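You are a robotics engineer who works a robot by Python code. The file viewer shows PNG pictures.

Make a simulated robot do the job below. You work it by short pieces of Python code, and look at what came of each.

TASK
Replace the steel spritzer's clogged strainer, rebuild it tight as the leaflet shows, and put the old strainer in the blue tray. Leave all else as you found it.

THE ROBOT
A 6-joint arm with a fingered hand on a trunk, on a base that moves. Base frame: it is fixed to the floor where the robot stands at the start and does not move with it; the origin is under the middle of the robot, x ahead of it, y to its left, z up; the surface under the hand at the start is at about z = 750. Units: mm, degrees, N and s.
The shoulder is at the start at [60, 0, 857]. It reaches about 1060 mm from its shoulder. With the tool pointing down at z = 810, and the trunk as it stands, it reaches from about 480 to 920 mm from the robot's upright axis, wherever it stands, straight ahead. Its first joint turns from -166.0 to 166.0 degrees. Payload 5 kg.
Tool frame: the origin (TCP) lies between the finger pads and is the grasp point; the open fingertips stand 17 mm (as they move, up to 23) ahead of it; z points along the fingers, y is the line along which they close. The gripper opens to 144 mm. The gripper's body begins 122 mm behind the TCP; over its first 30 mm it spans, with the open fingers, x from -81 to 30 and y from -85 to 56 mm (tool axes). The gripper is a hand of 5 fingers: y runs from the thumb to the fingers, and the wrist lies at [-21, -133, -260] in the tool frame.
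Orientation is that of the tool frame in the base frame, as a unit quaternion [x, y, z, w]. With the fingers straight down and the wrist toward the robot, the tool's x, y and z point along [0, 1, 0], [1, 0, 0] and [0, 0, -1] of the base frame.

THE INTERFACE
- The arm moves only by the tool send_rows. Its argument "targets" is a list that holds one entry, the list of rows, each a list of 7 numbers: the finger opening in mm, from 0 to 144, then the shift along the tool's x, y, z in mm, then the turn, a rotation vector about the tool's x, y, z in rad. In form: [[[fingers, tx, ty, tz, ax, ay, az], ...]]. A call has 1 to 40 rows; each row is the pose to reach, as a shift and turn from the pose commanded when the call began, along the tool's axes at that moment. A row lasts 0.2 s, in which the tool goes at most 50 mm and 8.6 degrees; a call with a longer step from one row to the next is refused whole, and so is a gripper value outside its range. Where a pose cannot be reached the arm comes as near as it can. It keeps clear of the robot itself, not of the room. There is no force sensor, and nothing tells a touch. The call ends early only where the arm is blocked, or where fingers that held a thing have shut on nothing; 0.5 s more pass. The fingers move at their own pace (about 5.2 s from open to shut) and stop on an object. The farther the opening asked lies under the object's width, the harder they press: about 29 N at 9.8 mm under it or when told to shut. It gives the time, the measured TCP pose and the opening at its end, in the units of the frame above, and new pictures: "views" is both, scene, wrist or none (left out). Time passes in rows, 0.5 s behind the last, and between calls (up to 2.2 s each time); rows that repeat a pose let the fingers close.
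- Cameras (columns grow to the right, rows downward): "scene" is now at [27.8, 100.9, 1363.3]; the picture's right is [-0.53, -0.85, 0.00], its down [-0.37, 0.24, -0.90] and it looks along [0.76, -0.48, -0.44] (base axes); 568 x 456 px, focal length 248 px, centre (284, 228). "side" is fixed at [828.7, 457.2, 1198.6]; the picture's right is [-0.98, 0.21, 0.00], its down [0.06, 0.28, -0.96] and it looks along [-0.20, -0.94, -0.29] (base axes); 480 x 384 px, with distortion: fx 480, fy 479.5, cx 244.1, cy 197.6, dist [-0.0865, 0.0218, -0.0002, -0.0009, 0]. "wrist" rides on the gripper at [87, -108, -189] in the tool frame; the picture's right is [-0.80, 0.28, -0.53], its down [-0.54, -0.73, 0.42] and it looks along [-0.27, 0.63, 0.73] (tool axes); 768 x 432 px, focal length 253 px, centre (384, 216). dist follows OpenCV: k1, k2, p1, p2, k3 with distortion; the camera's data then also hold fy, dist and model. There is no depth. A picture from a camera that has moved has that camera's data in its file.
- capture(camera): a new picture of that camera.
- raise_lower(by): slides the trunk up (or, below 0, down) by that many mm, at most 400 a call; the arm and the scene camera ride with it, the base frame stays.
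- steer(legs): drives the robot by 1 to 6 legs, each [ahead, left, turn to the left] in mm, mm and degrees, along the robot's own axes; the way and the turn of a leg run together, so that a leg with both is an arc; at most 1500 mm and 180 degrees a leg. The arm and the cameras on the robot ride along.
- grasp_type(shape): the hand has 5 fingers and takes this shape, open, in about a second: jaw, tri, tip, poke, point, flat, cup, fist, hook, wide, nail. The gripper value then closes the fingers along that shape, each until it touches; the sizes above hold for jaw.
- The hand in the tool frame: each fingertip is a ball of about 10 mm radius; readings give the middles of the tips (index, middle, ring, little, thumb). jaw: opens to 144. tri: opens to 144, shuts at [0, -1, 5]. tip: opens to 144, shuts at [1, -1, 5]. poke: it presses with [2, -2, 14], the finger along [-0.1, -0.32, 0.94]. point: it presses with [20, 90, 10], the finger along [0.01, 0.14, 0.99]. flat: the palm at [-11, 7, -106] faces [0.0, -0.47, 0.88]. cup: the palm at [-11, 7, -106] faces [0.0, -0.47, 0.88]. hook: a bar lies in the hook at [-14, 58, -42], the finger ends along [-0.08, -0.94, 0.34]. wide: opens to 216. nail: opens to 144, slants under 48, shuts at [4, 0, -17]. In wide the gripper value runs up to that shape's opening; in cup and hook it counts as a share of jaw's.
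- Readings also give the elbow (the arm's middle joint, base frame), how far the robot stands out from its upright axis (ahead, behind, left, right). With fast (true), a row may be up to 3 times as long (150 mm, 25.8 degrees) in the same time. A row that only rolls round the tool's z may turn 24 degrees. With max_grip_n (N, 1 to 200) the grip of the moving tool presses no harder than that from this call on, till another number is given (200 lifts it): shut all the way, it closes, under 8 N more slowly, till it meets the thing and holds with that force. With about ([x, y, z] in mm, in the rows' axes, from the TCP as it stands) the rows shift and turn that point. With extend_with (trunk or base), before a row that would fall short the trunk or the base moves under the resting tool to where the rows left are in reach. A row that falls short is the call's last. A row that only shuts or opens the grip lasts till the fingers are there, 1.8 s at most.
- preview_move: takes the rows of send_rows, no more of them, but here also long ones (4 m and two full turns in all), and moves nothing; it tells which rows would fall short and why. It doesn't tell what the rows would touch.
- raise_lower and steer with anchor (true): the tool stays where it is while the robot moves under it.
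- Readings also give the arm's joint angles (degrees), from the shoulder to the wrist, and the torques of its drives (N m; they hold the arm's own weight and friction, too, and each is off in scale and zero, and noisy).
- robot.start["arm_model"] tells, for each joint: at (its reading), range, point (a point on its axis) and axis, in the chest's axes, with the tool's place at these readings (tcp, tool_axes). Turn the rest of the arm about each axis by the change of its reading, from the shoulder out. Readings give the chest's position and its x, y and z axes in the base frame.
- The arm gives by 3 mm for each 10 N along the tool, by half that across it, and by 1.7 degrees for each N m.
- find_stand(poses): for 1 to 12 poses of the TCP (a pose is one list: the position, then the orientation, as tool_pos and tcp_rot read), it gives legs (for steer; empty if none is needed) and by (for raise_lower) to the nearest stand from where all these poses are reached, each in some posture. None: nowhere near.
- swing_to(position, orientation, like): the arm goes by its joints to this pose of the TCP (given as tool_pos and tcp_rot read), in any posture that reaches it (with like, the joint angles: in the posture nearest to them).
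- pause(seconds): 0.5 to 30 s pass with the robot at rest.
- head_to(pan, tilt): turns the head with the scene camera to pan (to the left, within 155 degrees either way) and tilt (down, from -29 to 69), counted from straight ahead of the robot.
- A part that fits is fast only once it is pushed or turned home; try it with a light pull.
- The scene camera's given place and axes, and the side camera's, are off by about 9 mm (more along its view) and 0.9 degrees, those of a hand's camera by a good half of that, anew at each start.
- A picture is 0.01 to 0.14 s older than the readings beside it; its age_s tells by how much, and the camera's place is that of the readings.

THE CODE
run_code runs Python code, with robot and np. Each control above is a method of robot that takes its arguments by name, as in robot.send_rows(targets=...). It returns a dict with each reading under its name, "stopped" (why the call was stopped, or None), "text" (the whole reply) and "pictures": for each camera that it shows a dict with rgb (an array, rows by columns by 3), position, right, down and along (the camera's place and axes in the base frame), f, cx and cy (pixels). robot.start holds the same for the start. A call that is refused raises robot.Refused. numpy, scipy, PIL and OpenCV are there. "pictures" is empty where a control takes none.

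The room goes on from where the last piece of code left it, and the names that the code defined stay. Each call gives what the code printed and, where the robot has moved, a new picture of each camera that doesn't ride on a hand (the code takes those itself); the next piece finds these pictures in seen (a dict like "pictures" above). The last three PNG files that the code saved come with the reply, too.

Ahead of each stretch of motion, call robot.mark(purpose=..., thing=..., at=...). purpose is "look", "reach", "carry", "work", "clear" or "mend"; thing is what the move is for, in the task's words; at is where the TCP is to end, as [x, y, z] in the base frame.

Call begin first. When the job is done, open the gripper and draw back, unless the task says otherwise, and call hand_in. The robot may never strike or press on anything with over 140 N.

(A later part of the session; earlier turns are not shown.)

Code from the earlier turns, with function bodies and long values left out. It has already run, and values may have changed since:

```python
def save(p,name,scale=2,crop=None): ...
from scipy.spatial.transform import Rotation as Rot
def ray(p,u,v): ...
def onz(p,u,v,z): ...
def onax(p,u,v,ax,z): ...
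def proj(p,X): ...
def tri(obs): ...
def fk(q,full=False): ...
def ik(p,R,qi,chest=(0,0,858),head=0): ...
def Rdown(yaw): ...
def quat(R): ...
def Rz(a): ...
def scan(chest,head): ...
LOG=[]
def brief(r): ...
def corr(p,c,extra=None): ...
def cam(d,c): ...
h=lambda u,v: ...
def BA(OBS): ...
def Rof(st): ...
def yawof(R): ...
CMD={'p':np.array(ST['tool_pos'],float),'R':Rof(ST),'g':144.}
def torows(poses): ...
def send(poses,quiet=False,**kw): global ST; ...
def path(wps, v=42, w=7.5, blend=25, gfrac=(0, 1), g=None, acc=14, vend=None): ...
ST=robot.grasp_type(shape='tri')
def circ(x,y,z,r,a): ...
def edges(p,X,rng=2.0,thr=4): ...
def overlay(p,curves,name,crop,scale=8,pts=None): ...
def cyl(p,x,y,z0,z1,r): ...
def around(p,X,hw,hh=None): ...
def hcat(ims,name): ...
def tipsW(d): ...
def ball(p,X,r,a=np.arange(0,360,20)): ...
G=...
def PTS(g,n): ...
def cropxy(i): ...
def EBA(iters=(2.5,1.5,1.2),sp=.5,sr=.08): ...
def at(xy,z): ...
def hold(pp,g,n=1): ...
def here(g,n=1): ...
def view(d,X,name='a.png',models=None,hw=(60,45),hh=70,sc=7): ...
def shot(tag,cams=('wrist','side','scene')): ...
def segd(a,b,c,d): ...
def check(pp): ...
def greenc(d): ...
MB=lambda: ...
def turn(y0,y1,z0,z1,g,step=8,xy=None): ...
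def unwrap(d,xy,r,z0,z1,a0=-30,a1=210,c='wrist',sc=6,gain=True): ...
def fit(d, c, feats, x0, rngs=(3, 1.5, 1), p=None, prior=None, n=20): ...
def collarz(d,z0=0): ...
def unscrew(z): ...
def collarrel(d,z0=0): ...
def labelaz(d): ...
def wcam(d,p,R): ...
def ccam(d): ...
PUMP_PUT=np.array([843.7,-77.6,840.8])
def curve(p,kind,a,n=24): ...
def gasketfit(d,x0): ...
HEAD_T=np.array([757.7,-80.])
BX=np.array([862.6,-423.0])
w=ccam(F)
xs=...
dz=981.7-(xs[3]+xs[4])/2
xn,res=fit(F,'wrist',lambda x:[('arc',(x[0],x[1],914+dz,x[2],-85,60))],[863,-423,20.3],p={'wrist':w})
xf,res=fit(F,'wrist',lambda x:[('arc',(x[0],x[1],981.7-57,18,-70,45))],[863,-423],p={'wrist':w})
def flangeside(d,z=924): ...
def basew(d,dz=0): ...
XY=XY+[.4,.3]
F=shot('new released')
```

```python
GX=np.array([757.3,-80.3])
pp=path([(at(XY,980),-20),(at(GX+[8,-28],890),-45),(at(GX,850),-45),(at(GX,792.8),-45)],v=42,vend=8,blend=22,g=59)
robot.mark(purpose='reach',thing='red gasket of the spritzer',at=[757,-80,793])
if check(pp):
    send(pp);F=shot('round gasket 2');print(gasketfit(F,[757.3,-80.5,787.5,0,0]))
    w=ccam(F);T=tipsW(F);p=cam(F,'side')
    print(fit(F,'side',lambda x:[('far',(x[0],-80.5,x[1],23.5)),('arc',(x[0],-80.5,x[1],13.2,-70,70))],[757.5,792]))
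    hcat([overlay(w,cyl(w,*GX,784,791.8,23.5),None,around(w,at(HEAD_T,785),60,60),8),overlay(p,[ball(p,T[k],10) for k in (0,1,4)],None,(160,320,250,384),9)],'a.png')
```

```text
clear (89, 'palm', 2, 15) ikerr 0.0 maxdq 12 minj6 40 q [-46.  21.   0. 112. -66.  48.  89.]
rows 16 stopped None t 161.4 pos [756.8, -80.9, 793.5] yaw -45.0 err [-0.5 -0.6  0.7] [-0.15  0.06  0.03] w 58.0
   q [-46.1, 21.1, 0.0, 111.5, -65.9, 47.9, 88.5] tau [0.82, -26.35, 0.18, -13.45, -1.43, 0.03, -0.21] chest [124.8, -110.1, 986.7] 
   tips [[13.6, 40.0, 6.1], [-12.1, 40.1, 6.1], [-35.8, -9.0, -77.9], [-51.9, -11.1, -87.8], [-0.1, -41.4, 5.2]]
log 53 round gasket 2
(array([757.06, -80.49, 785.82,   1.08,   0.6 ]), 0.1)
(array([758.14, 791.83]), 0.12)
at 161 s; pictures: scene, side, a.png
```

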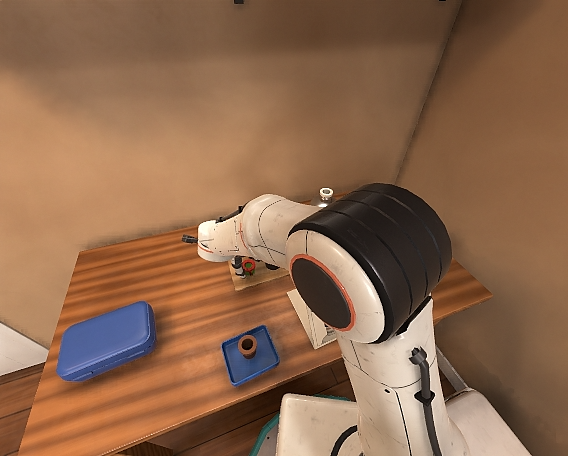

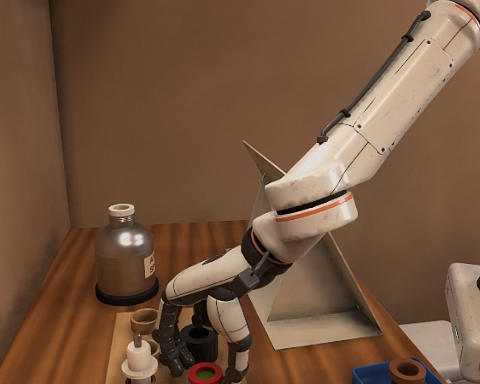

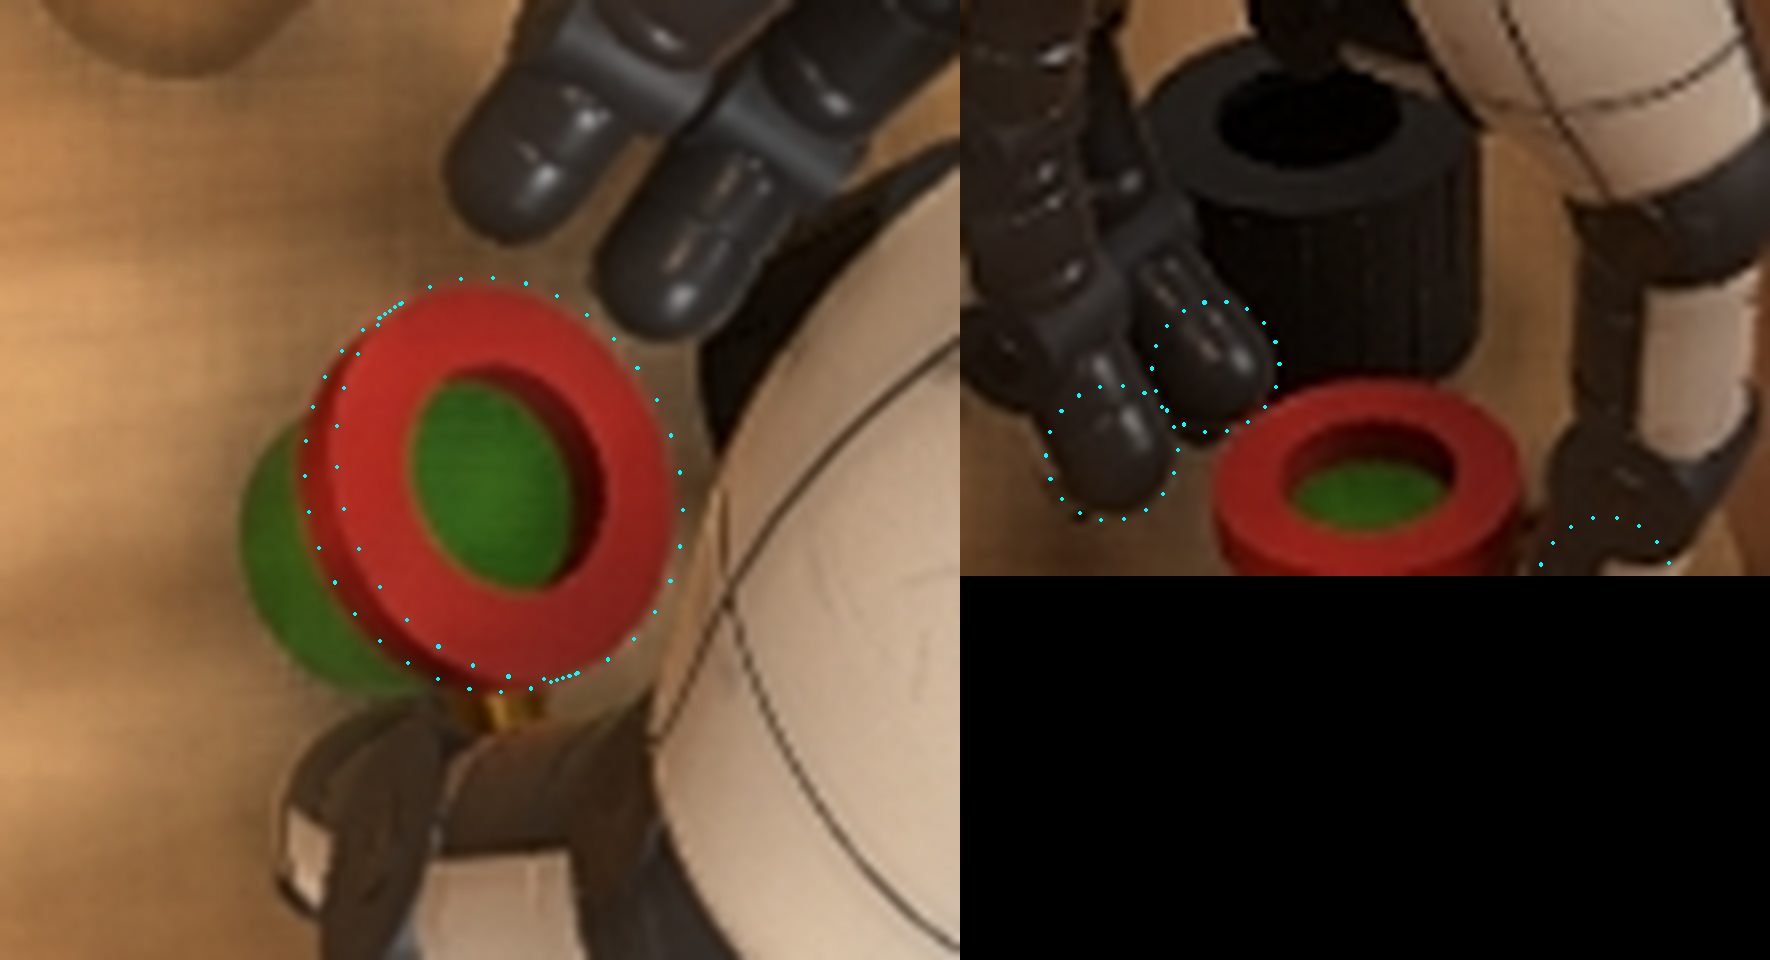

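```python
send(hold([(at(GX,792.0),Rdown(-45),55)],0),max_grip_n=5);F0=shot('gasket gripped 2');x,res=gasketfit(F0,[757.3,-80.5,786.5,0,0]);print(x,res)
robot.mark(purpose='carry',thing='red gasket of the spritzer',at=[863,-422,934])
XY=np.array([863.2,-422.2])
pp=path([(at(GX,850),-45),(at(GX+[8,-28],895),-45),(at(XY,985),-20),(at(XY,937),-20)],v=38,acc=8,vend=6,blend=22)
if 33<ST['gripper_width']<44 and res<.2 and abs(x[3:]).max()<6 and check(pp):
    send(pp);F=shot('gasket over strainer');print(gasketfit(F,[*XY,931,0,0]),basew(F))
    print('flange',fit(F,'wrist',lambda x:[('arc',(x[0],x[1],914,23.7,-75,15))],[863,-423],p={'wrist':ccam(F)}))
    print('side',fit(F,'side',lambda x:[('full',(x[0],G['by'],x[1],13.2)),('arc',(x[0],G['by'],x[2],23.5,-45,45))],[863.5,935,927]))
    view(F,at(BX,925),'a.png',hw=(60,36),hh=55,sc=9)
```

```text
rows 2 stopped None t 163.1 pos [757.2, -81.4, 793.9] yaw -45.0 err [-0.1 -1.1  1.9] [-0.11 -0.04  0.03] w 37.3
   q [-46.1, 21.1, 0.0, 111.5, -65.9, 47.9, 88.5] tau [0.93, -25.37, 0.12, -13.79, -1.33, 0.06, -0.26] chest [124.7, -110.1, 986.7] 
   tips [[13.4, 30.2, 5.1], [-12.6, 29.4, 6.2], [-35.7, -10.2, -84.1], [-52.5, -11.0, -92.1], [0.0, -31.2, 4.2]]
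log 54 gasket gripped 2
[758.65 -82.01 785.08   0.73   0.37] 0.12
clear (90, 'palm', 2, 0) ikerr 0.0 maxdq 12 minj6 41 q [ -5.  29.   0.  77.  -6.  43. -19.]
rows 18 stopped None t 167.1 pos [862.9, -423.3, 936.9] yaw -20.0 err [-0.3 -1.1 -0.1] [0.25 0.04 0.05] w 37.7
   q [-4.8, 29.2, 0.0, 77.3, -5.9, 42.9, -19.1] tau [0.66, -33.33, 0.39, -17.61, 0.7, -1.95, -0.2] chest [125.4, -111.8, 987.1] 
   tips [[12.6, 28.7, 6.5], [-11.7, 29.1, 4.6], [-34.5, -7.2, -90.4], [-52.3, -9.2, -98.0], [0.0, -31.2, 4.2]]
log 55 gasket over strainer
(array([ 864.67, -422.75,  930.8 ,   -0.44,    0.1 ]), 0.12) (array([ 864.61, -423.09]), 0.0)
flange (array([ 863.73, -423.02]), 0.05)
side (array([863.42, 934.64, 924.02]), 0.1)
at 167 s; pictures: scene, side, a.png
```

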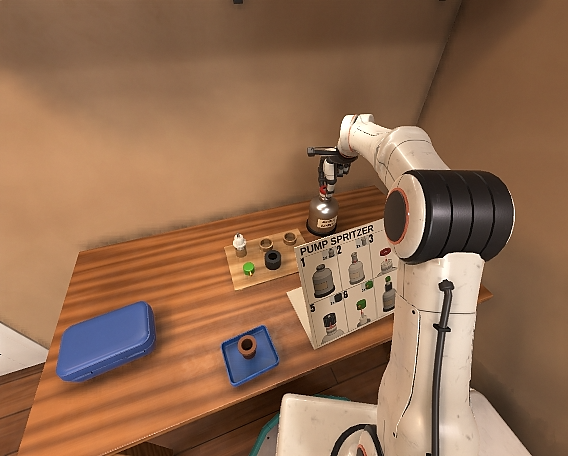

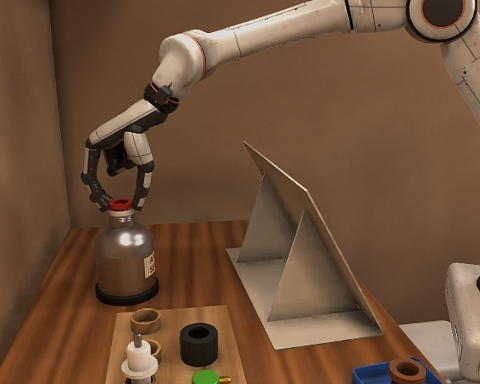

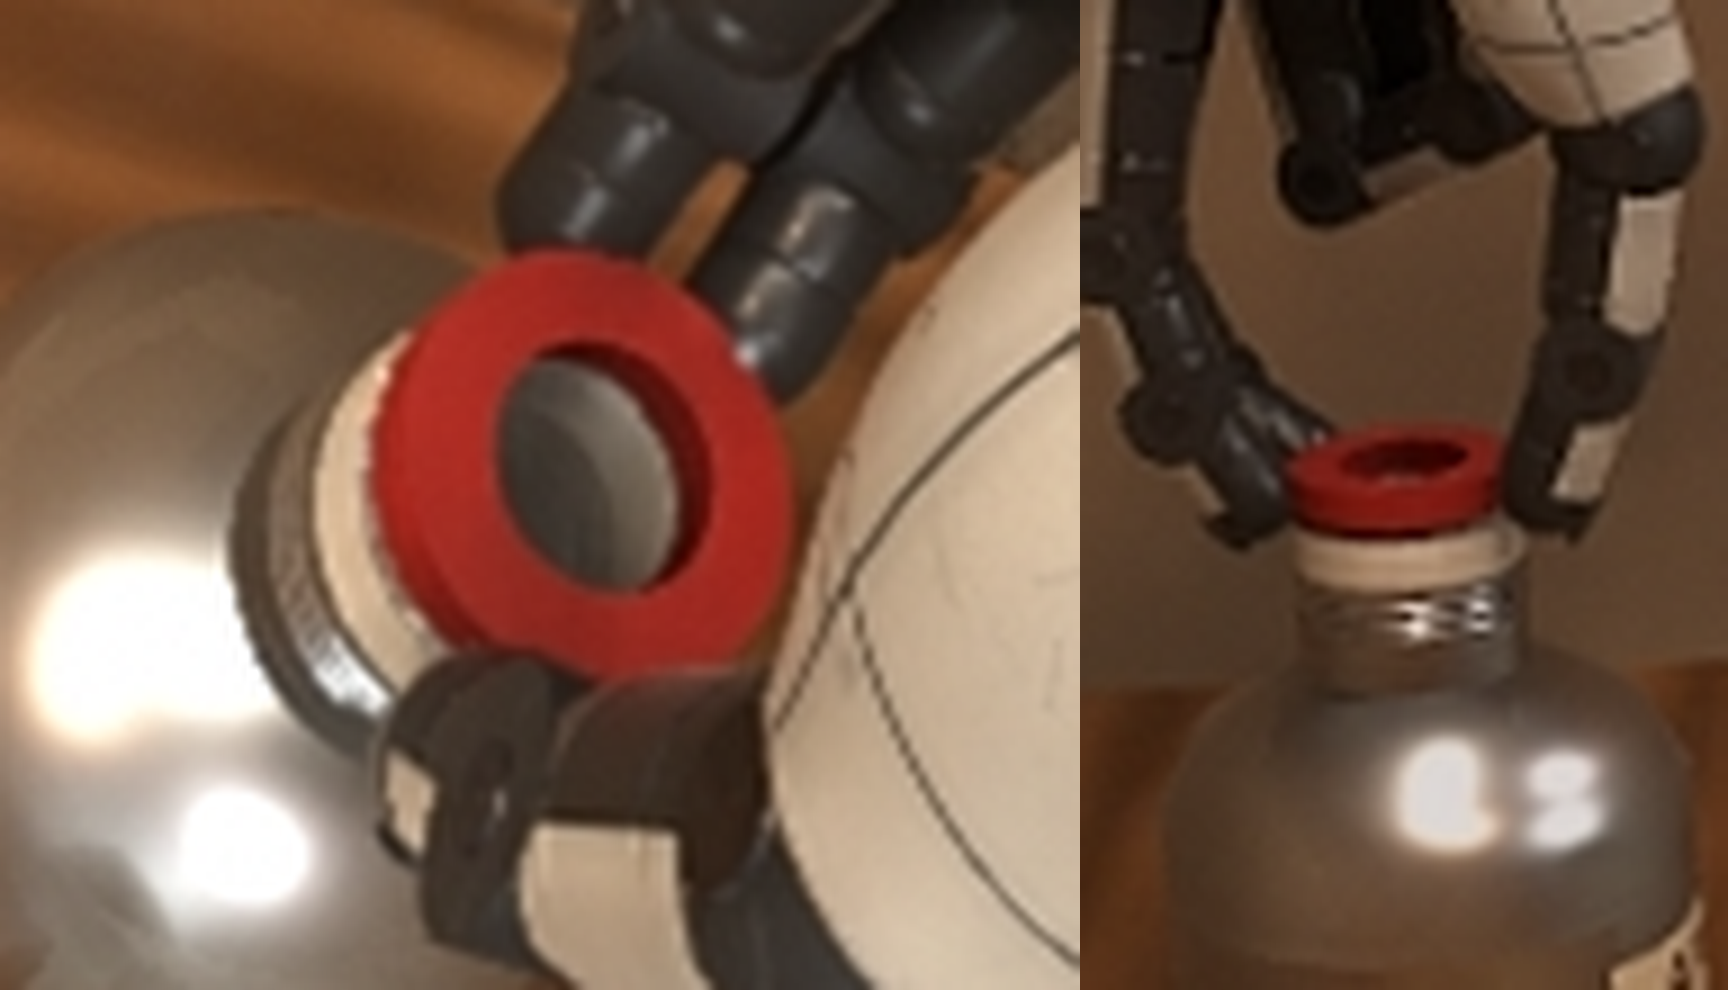

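```python
def gaskrep(d):
    g,r1=fit(d,'wrist',lambda x:[('arc',(x[0],x[1],931.7,13.2,-110,110)),('arc',(x[0],x[1],931.7,23.5,115,270)),('arc',(x[0],x[1],923.9,23.5,-75,15))],[864,-423],p={'wrist':ccam(d)})
    f_,_=fit(d,'wrist',lambda x:[('arc',(x[0],x[1],914,23.7,-75,15))],[863,-423],p={'wrist':ccam(d)})
    n_,_=fit(d,'wrist',lambda x:[('arc',(x[0],x[1],890,23,-70,30))],[863,-423],p={'wrist':ccam(d)})
    b,_=basew(d);s,_=fit(d,'side',lambda x:[('full',(x[0],G['by'],x[1],13.2)),('arc',(x[0],G['by'],x[2],23.5,-45,45))],[863.5,932,924])
    print(d['tag'],'gasket',g,'- base',g-b,'- flange',g-f_,'- neck',g-n_,'side',s)
XY=XY+[-.4,0]
send([(at(XY,934.8),Rdown(-20),0),(at(XY,933.4),Rdown(-20),0)]);F=shot('gasket laid')
gaskrep(LOG[36]);gaskrep(F)
view(F,at(BX,925),'a.png',hw=(60,36),hh=55,sc=9)
```

```text
rows 2 stopped None t 167.7 pos [863.0, -424.1, 935.1] yaw -20.0 err [ 0.2 -1.9  1.7] [0.25 0.04 0.05] w 38.0
   q [-4.8, 29.3, 0.0, 77.4, -5.9, 42.6, -19.0] tau [1.28, -30.39, 0.23, -16.79, 0.44, -1.62, -0.29] chest [125.1, -111.7, 987.2] 
   tips [[12.6, 28.7, 6.5], [-11.7, 29.1, 4.6], [-34.5, -7.2, -90.4], [-52.3, -9.2, -98.0], [0.0, -31.2, 4.2]]
log 56 gasket laid
round gasket gasket [ 862.68 -422.84] - base [-0.1  -0.42] - flange [ 0.9  -1.19] - neck [-0.49 -0.26] side [863.7  931.65 923.87]
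gasket laid gasket [ 863.92 -422.38] - base [0.53 0.16] - flange [ 1.84 -0.28] - neck [ 0.47 -0.44] side [863.7  933.09 924.12]
at 168 s; pictures: scene, side, a.png
```

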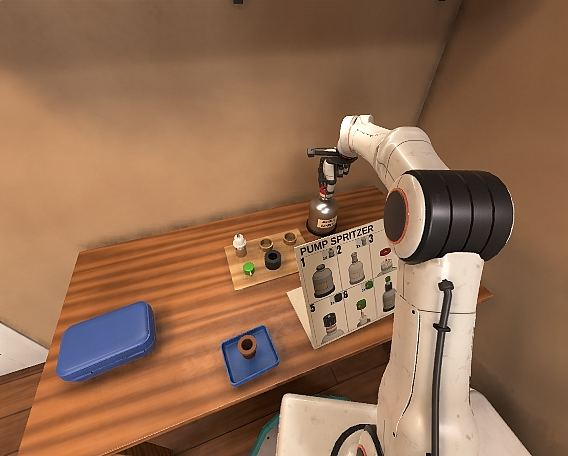

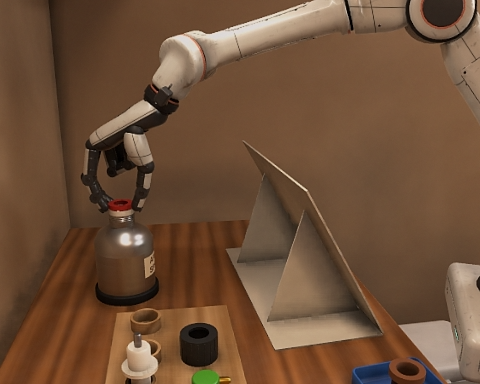

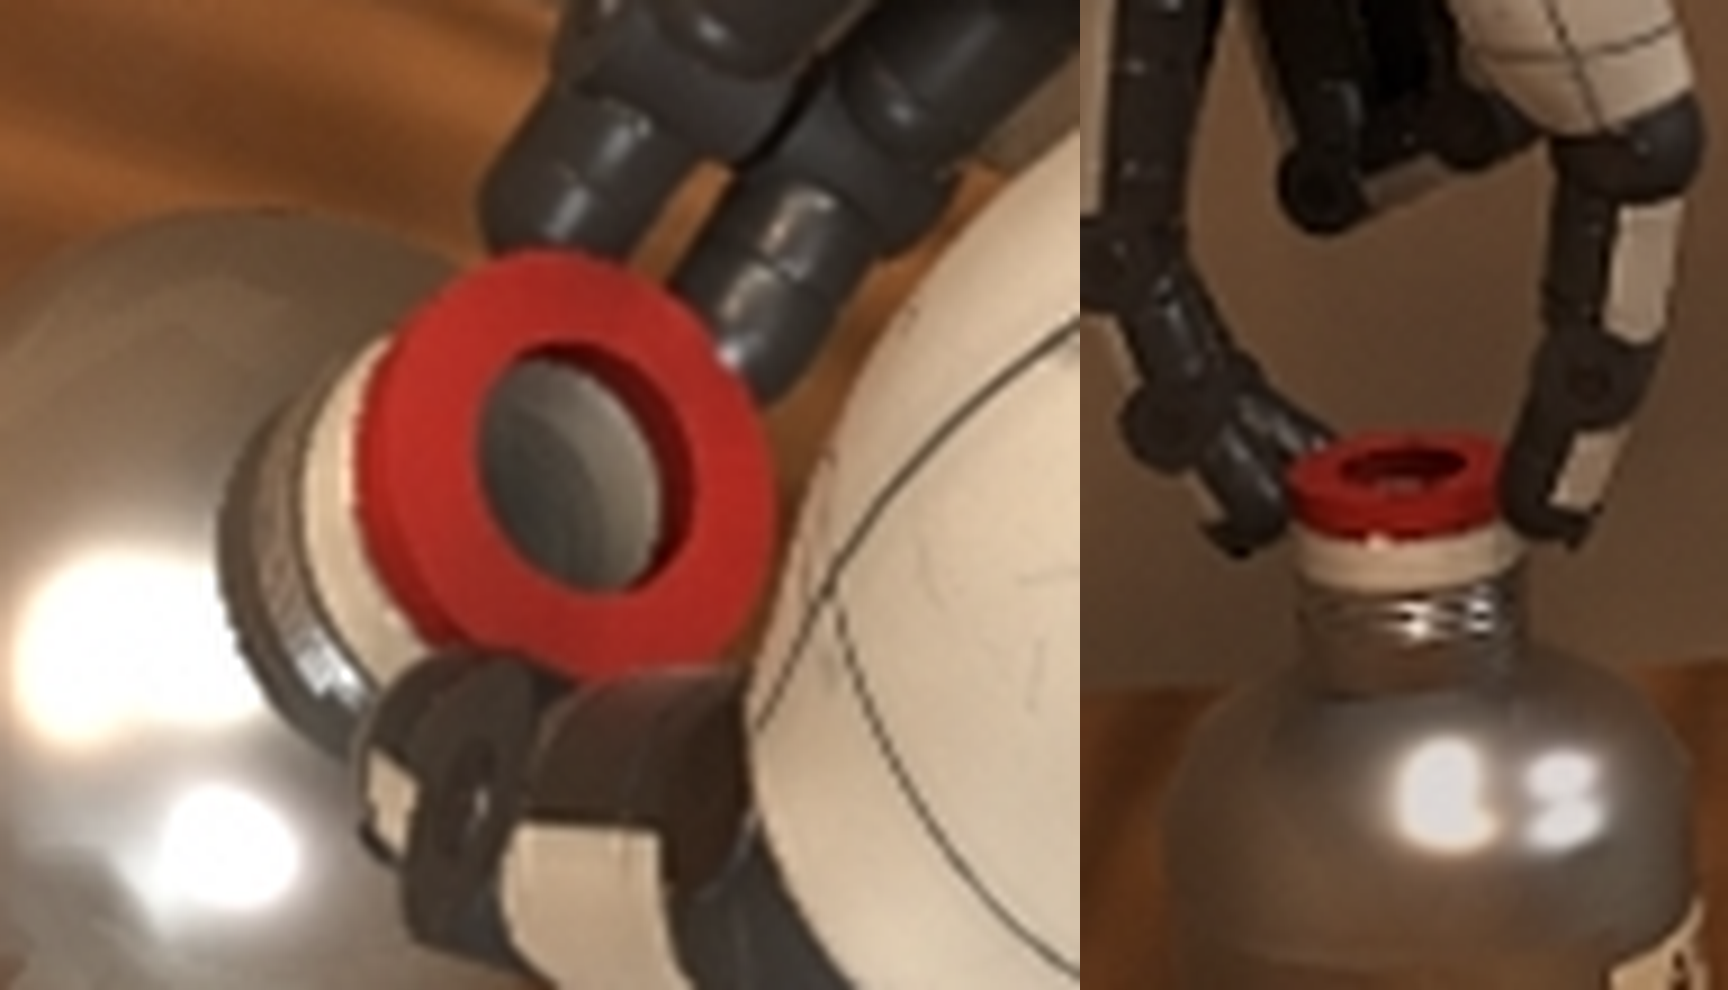

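```python
XY=XY+[-.5,-.6]
send([(at(XY,932.6),Rdown(-20),0)]);F=shot('gasket pressed');gaskrep(F)
robot.mark(purpose='clear',thing='red gasket of the spritzer',at=[862,-423,933])
send(here(59),max_grip_n=12);F=shot('gasket released 2');gaskrep(F)
view(F,at(BX,925),'a.png',hw=(60,36),hh=55,sc=9)
```

```text
rows 1 stopped None t 168.1 pos [863.0, -424.2, 935.0] yaw -20.0 err [ 0.7 -1.4  2.4] [0.25 0.04 0.05] w 38.0
   q [-4.8, 29.3, 0.0, 77.4, -5.8, 42.6, -19.0] tau [1.46, -29.42, -0.04, -16.3, 0.5, -1.81, -0.31] chest [125.1, -111.6, 987.1] 
   tips [[12.6, 28.7, 6.5], [-11.7, 29.1, 4.6], [-34.5, -7.2, -90.4], [-52.3, -9.2, -98.0], [0.0, -31.2, 4.2]]
log 57 gasket pressed
gasket pressed gasket [ 863.11 -422.52] - base [0.19 0.4 ] - flange [ 1.3  -0.17] - neck [ 0.36 -0.39] side [863.73 933.05 924.15]
rows 1 stopped None t 169.8 pos [863.6, -423.5, 930.9] yaw -20.0 err [ 1.3 -0.7 -1.7] [0.25 0.04 0.05] w 57.8
   q [-4.8, 29.3, 0.0, 77.6, -5.7, 42.3, -19.0] tau [0.77, -32.86, 0.54, -17.93, 0.67, -1.85, -0.2] chest [125.3, -111.7, 987.1] 
   tips [[13.1, 39.7, 5.7], [-11.4, 38.5, 4.9], [-35.6, -9.7, -79.2], [-52.2, -10.9, -89.3], [-0.8, -41.0, 5.3]]
log 58 gasket released 2
gasket released 2 gasket [ 863.16 -423.55] - base [-0.08 -0.26] - flange [ 0.46 -0.13] - neck [-0.43 -0.44] side [863.33 931.7  924.15]
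at 170 s; pictures: scene, side, a.png
```

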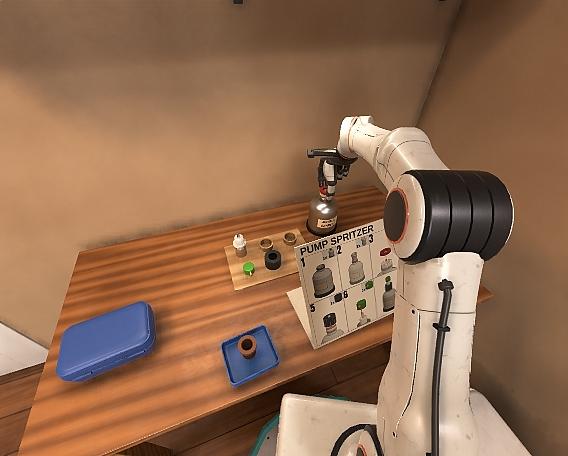

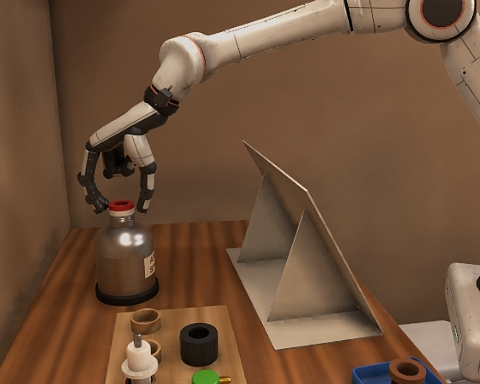

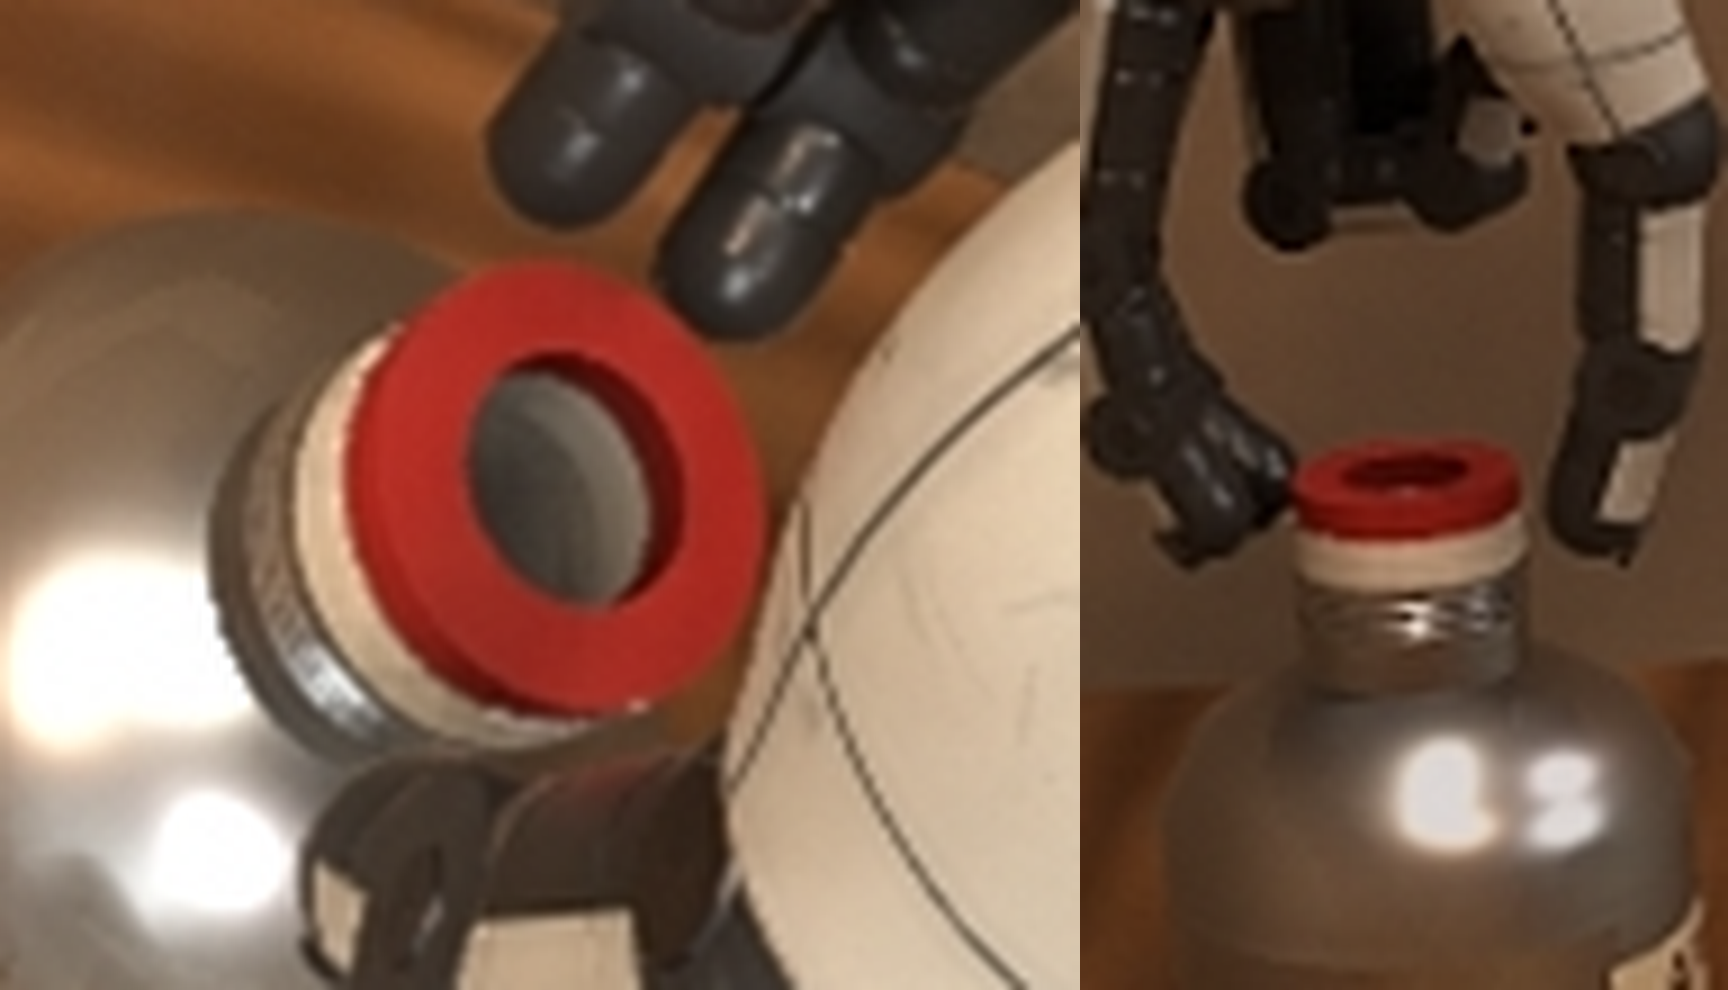

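```python
def pumpfit(d,x0,foot=False):
    # x: centre of the flange's top, tilt
    def ft(x):
        f=[('tarc',(*x,-4,23.5,-70,5)),('tarc',(*x,0,23.5,-125,-90)),('tarc',(*x,28.7,13.8,150,265)),('tarc',(*x,28.7,13.6,-70,40)),('tarc',(*x,47.5,3.3,110,260))]
        if foot: f.append(('tarc',(*x,-56.5,12.7,-65,65)))
        return f
    return fit(d,'wrist',ft,x0,p={'wrist':ccam(d)},prior=[5,5,.7,5,5],rngs=(2.5,1.5,1)),ft
for i,foot in ((29,0),(30,0),(32,1),(33,1),(35,0)):
    c=LOG[i]['cmd'][0];(x,res),ft=pumpfit(LOG[i],[c[0],c[1],c[2]-23,0,0],foot);print(i,x[:3]-c,x[3:],res)
ax=Rot.from_rotvec(np.radians([x[3],x[4],0])).apply([0,0,1]);PXY=(x[:3]+ax*18)[:2];print(PXY)
pp=path([(at(XY,990),-20),(at(PXY+[2,-30],935),-48),(at(PXY,905),-50),(at(PXY,840.8),-50)],v=42,vend=8,blend=22,g=46,gfrac=(.3,1))
robot.mark(purpose='reach',thing='pump of the spritzer',at=[843,-78,841])
if check(pp) and np.linalg.norm(PXY-PUMP_PUT[:2])<4:
    send(pp);F=shot('round pump 2');c=CMD['p'];(x,res),ft=pumpfit(F,[c[0],c[1],c[2]-23,0,0]);print(x[:3]-c,x[3:],res)
    w=ccam(F);hcat([overlay(w,[curve(w,k,a,12) for k,a in ft(x)],None,around(w,c,60,55),9),overlay(F['side'],[],None,(100,300,180,384),9)],'a.png')
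```

```text
29 [  0.55  -0.77 -23.22] [1.59 0.2 ] 0.16
30 [  0.34  -0.73 -23.91] [3.01 0.99] 0.11
32 [  0.65  -1.89 -23.95] [0.16 0.96] 0.19
33 [ -0.01  -2.79 -25.4 ] [0.92 1.33] 0.22
35 [ -1.36  -0.65 -23.23] [ 0.39 -0.32] 0.13
[842.24 -78.37]
clear (160, 'fore', 0, 14) ikerr 0.0 maxdq 13 minj6 44 q [-45.  30.   0.  91. -60.  60.  75.]
rows 15 stopped None t 173.2 pos [842.3, -78.9, 839.0] yaw -49.9 err [ 0.06 -0.53 -1.8 ] [-0.11 -0.04  0.13] w 45.9
   q [-44.5, 29.8, 0.0, 90.6, -60.3, 59.9, 74.9] tau [0.94, -31.54, 0.45, -15.42, -1.73, -0.48, -0.19] chest [125.3, -109.1, 985.8] 
   tips [[13.0, 33.3, 6.4], [-11.4, 33.0, 4.8], [-35.6, -9.7, -79.2], [-51.0, -11.3, -88.0], [0.0, -34.0, 3.8]]
log 59 round pump 2
[  0.24   0.15 -23.55] [ 1.92 -0.39] 0.28
at 173 s; pictures: scene, side, a.png
```

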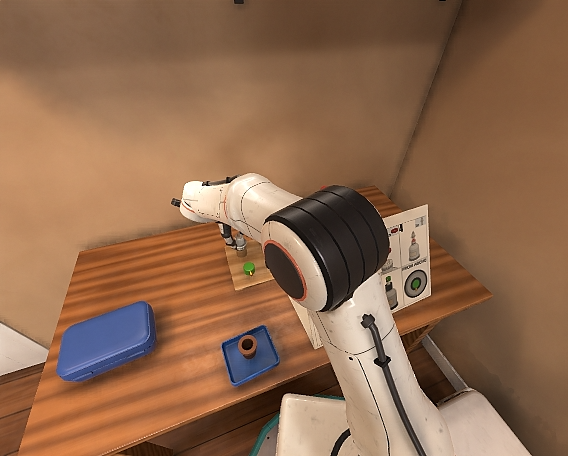

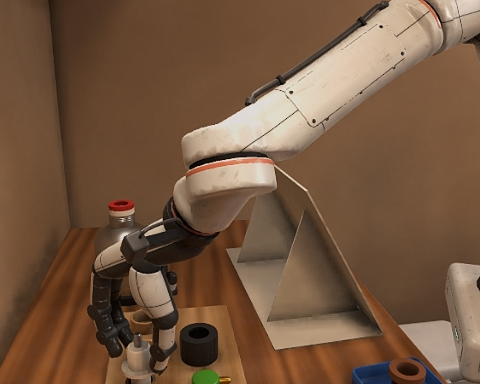

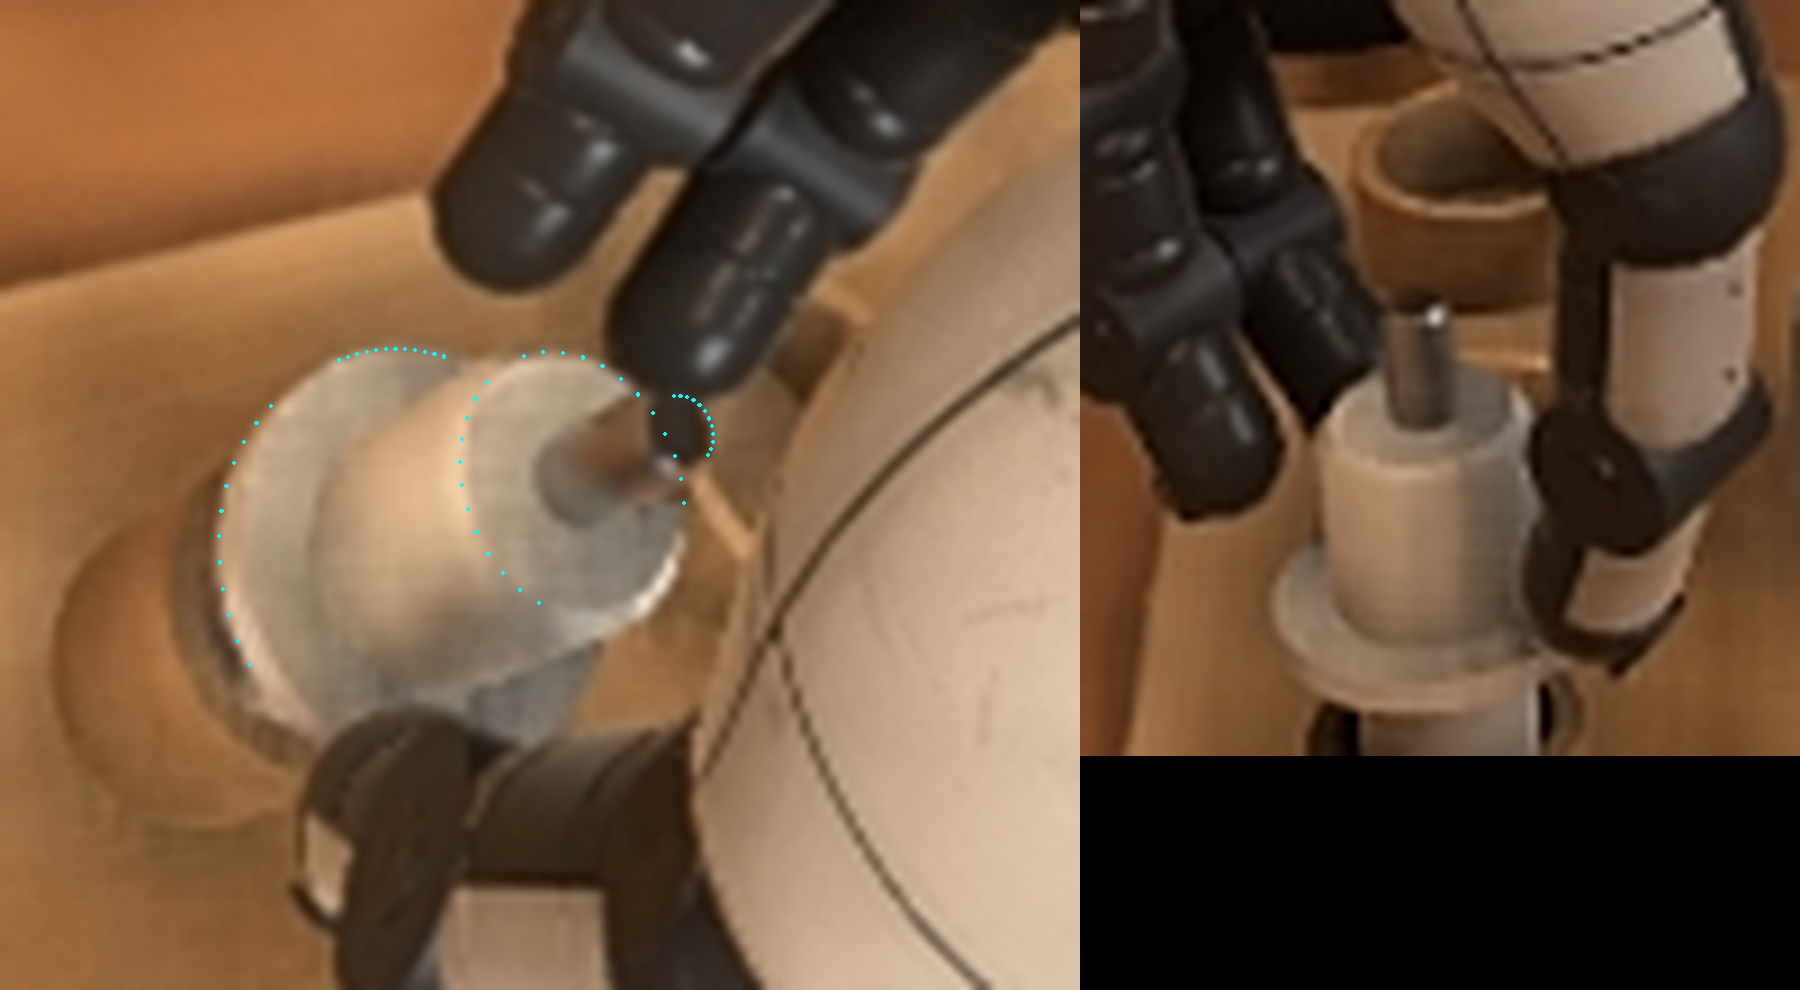

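```python
send(here(0),max_grip_n=14);F0=shot('pump gripped 2')
robot.mark(purpose='carry',thing='pump of the spritzer',at=[863,-423,960])
XY=np.array([863.0,-422.3])
pp=path([(at(PXY,925),-50),(at(XY+[-6,105],1048),-38),(at(XY,1048),-35),(at(XY,1022),-35)],v=38,acc=7,vend=7,blend=28)
for p,R,g in pp: print(p,round(yawof(R)))
if 17<ST['gripper_width']<27 and check(pp):
    send(pp);F=shot('pump over gasket');c=CMD['p'];(x,res),ft=pumpfit(F,[c[0],c[1],c[2]-23,0,0],1);print(x[:3]-c,x[3:],res)
    view(F,at(BX,965),'a.png',hw=(60,36),hh=55,sc=9)
```

```text
rows 1 stopped None t 175.3 pos [842.4, -78.9, 839.3] yaw -49.9 err [ 0.16 -0.53 -1.5 ] [0.   0.   0.13] w 22.0
   q [-44.5, 29.7, 0.0, 90.7, -60.3, 59.9, 74.9] tau [0.53, -30.83, 0.16, -16.22, -1.65, -0.46, -0.18] chest [125.3, -109.1, 985.8] 
   tips [[12.8, 19.2, 6.4], [-11.9, 17.4, 5.2], [-35.4, -9.6, -85.5], [-51.4, -10.2, -95.3], [0.4, -23.7, 3.6]]
log 60 pump gripped 2
[842.24 -78.37 847.4 ] -50
[842.24 -78.37 860.6 ] -50
[842.24 -78.37 880.39] -50
[842.28 -79.13 906.32] -50
[843.13 -92.87 930.9 ] -49
[ 845.01 -123.29  948.12] -48
[ 846.98 -155.09  964.49] -46
[ 848.94 -186.89  980.86] -45
[ 850.91 -218.68  997.23] -43
[ 852.87 -250.48 1013.6 ] -41
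[ 854.84 -282.28 1029.97] -40
[ 856.81 -314.67 1043.92] -38
[ 858.84 -349.44 1048.  ] -37
[ 860.72 -382.38 1048.  ] -36
[ 862.22 -408.73 1048.  ] -35
[ 862.95 -421.41 1040.91] -35
[ 863.  -422.3 1028.6] -35
[ 863.  -422.3 1022. ] -35
clear (145, 'palm', 3, 14) ikerr 0.0 maxdq 7 minj6 57 q [ -8.  27.   0.  69. -26.  57.   3.]
rows 18 stopped None t 179.4 pos [864.0, -423.2, 1021.8] yaw -35.1 err [ 1.  -0.9 -0.2] [ 0.   -0.26 -0.13] w 21.6
   q [-8.2, 26.8, 0.0, 69.0, -25.9, 56.2, 3.5] tau [1.14, -31.41, 0.09, -18.96, -0.14, -2.15, -0.28] chest [124.4, -111.4, 987.8] 
   tips [[12.3, 18.0, 4.4], [-13.6, 16.2, 5.5], [-36.7, -7.3, -93.1], [-53.6, -6.7, -100.1], [0.3, -24.6, 3.3]]
log 61 pump over gasket
[ -0.06  -0.77 -23.25] [0.45 0.63] 0.2
at 179 s; pictures: scene, side, a.png
```

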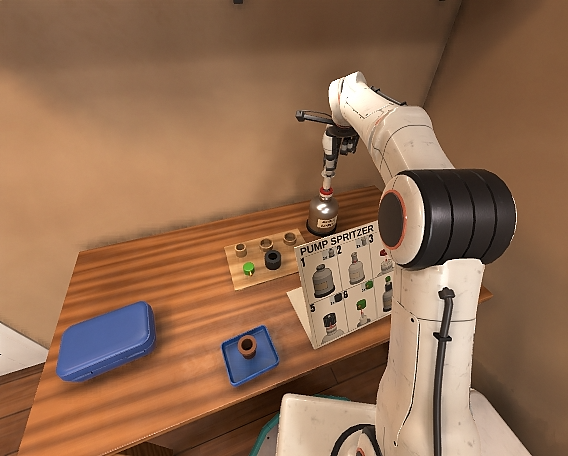

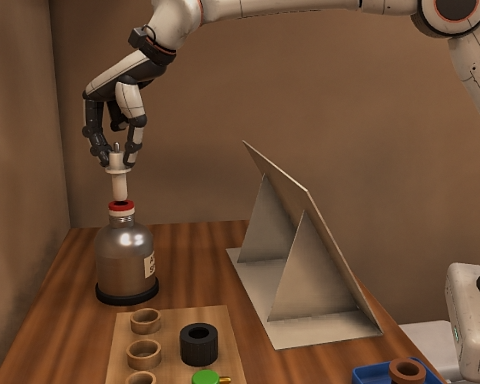

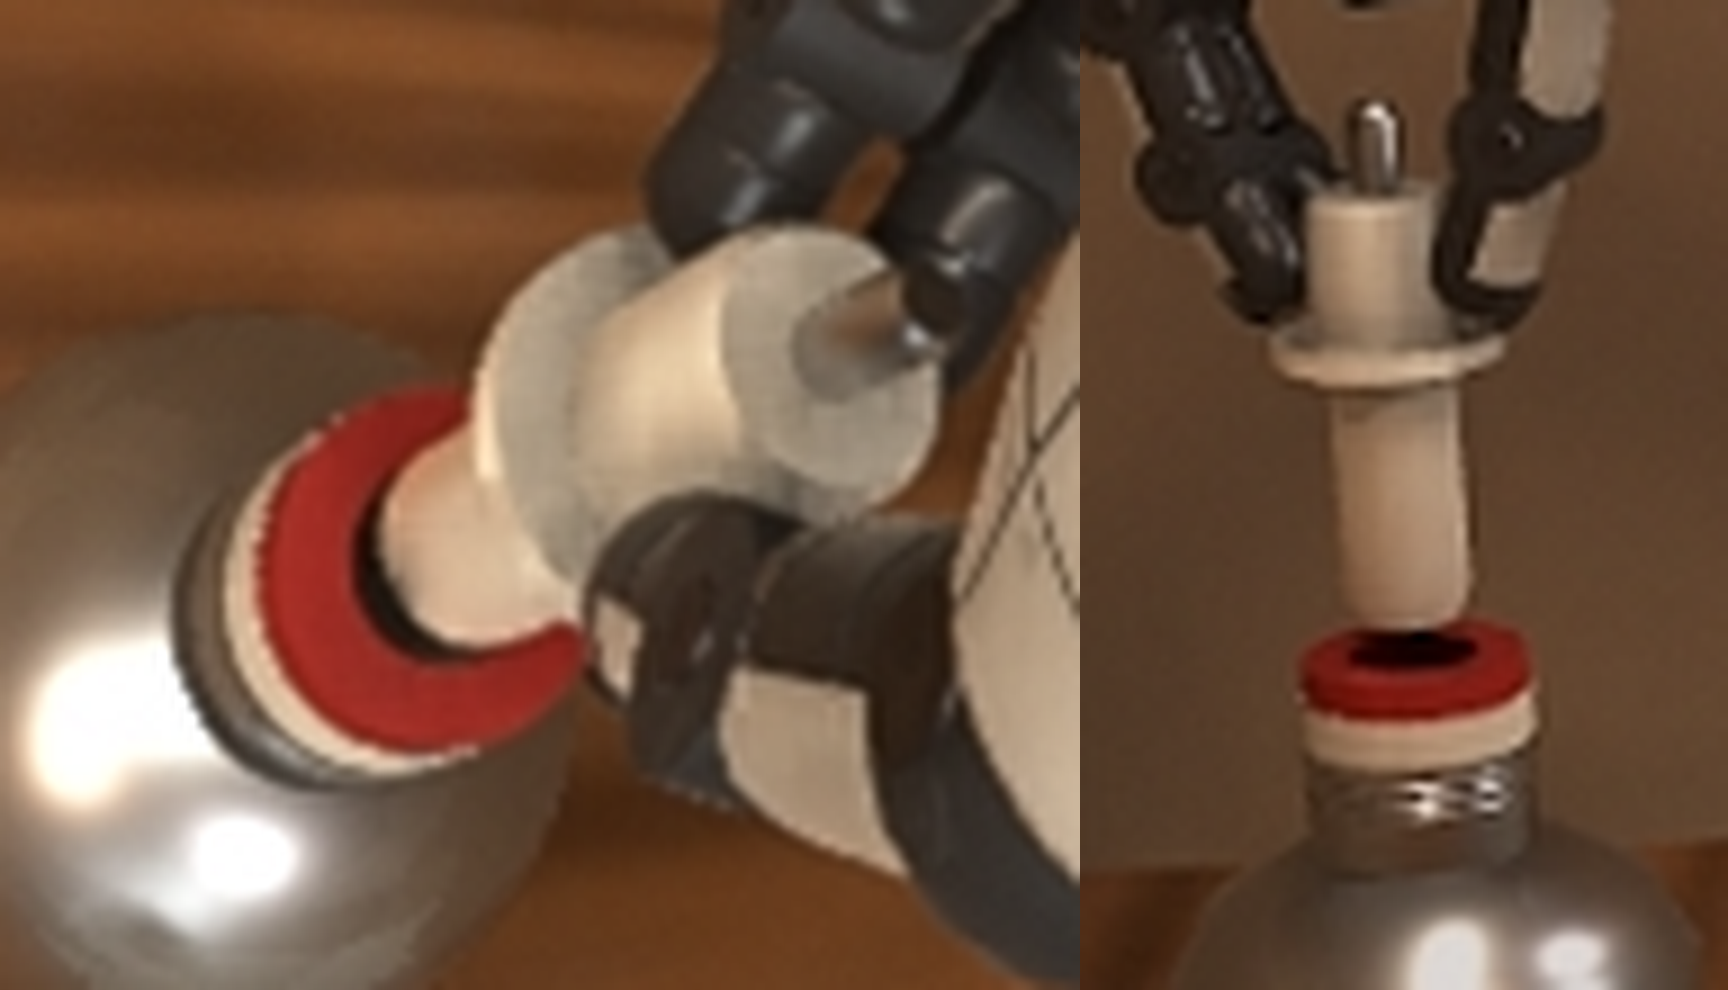

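```python
for i in (31,32,61):
    d=LOG[i];c=d['cmd'][0];w=ccam(d);zb=c[2]-83.5
    s,_=fit(d,'side',lambda x:[('left',(x[0],G['by'],zb+7,zb+22,x[3])),('right',(x[0],G['by'],zb+7,zb+22,x[3])),('left',(x[1],G['by'],zb+33,zb+47,x[3])),('right',(x[1],G['by'],zb+33,zb+47,x[3])),('arc',(x[1],G['by'],x[2],23.5,-80,-40)),('arc',(x[1],G['by'],x[2],23.5,40,80))],[863.5,863.5,c[2]-27,12.7])
    ff,_=fit(d,'wrist',lambda x:[('arc',(x[0],x[1],s[2]-52.5,12.7,-70,70))],c[:2],p={'wrist':w})
    fl,_=fit(d,'wrist',lambda x:[('arc',(x[0],x[1],s[2],23.5,-70,5)),('arc',(x[0],x[1],s[2]+4,23.5,-125,-90))],c[:2],p={'wrist':w})
    g,_=fit(d,'wrist',lambda x:[('arc',(x[0],x[1],931.7,13.2,-60,60)),('arc',(x[0],x[1],923.9,23.5,-75,75))],c[:2],p={'wrist':w},rngs=(1.5,1))
    print(i,'side',s,'foot',ff,'flange',fl,'gasket',g,'foot-gasket',ff-g,'flange-gasket',fl-g)
```

```text
31 side [863.24 865.41 992.54  11.94] foot [ 862.09 -422.62] flange [ 861.95 -421.77] gasket [ 862.71 -423.81] foot-gasket [-0.63  1.19] flange-gasket [-0.76  2.05]
32 side [ 862.65  863.72 1018.68   12.68] foot [ 861.92 -422.23] flange [ 861.68 -421.26] gasket [ 863.22 -423.86] foot-gasket [-1.3   1.63] flange-gasket [-1.53  2.6 ]
61 side [863.57 863.96 996.08  12.63] foot [ 862.04 -422.31] flange [ 862.48 -421.83] gasket [ 861.88 -423.77] foot-gasket [0.17 1.46] flange-gasket [0.6  1.94]
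at 179 s; pictures: none, as the robot has not moved
```

```python
XY=XY+[-.3,-.3]
send([(at(XY,z),Rdown(-35),0) for z in (1018,1014,1010,1005,999,992,983,974,967,962,959.5,957.8)]);F=shot('pump in')
c=CMD['p'];(x,res),ft=pumpfit(F,[c[0],c[1],c[2]-23,0,0]);print(x[:3]-c,x[3:],res)
def pumprep(d):
    s,_=fit(d,'side',lambda x:[('arc',(x[0],G['by'],x[1],23.6,-70,60)),('arc',(x[0],G['by'],x[2],23.6,-70,60))],[863.5,931.8,924],rngs=(1.5,1))
    t,_=fit(d,'side',lambda x:[('left',(x[0],G['by'],968,980,4.5)),('right',(x[0],G['by'],968,980,4.5)),('arc',(x[0],G['by'],x[1],4.5,-60,60))],[863.5,964.5],rngs=(1.5,1))
    w=ccam(d)
    fl,_=fit(d,'wrist',lambda x:[('arc',(x[0],x[1],931.8,23.5,-70,10)),('arc',(x[0],x[1],935.8,23.5,-125,-90))],BX,p={'wrist':w},rngs=(2,1))
    tp,_=fit(d,'wrist',lambda x:[('arc',(x[0],x[1],964.5,13.8,190,265))],BX,p={'wrist':w})
    n_,_=fit(d,'wrist',lambda x:[('arc',(x[0],x[1],890,23,-70,30))],BX,p={'wrist':w})
    print(d['tag'],'side',s,'stem',t,'flange-neck',fl-n_,'top-neck',tp-n_,'neck',n_)
pumprep(LOG[29]);pumprep(LOG[30]);pumprep(F)
view(F,at(BX,935),'a.png',hw=(60,36),hh=55,sc=9)
```

```text
rows 12 stopped None t 182.0 pos [864.1, -424.3, 957.7] yaw -35.2 err [ 1.4 -1.7 -0.1] [ 0.15  0.21 -0.23] w 21.7
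   q [-8.2, 28.1, 0.0, 75.9, -24.9, 47.3, 8.2] tau [0.21, -32.41, 0.49, -17.61, -0.22, -1.97, -0.2] chest [124.5, -111.5, 987.8] 
   tips [[12.3, 18.0, 4.4], [-13.6, 16.2, 5.5], [-36.7, -7.3, -93.1], [-53.6, -6.7, -100.1], [0.3, -24.6, 3.3]]
log 62 pump in
[ -0.1    0.18 -23.69] [3.21 0.24] 0.16
round pump side [863.58 931.8  923.92] stem [864.48 964.1 ] flange-neck [-0.43 -0.11] top-neck [-0.35 -0.22] neck [ 864.28 -424.51]
pump gripped side [863.51 931.98 923.67] stem [865.05 964.  ] flange-neck [-0.94  0.08] top-neck [-0.1   0.14] neck [ 864.32 -424.49]
pump in side [862.76 932.19 924.03] stem [861.74 964.53] flange-neck [-1.    0.91] top-neck [-1.11  0.22] neck [ 863.28 -422.97]
at 182 s; pictures: scene, side, a.png
```

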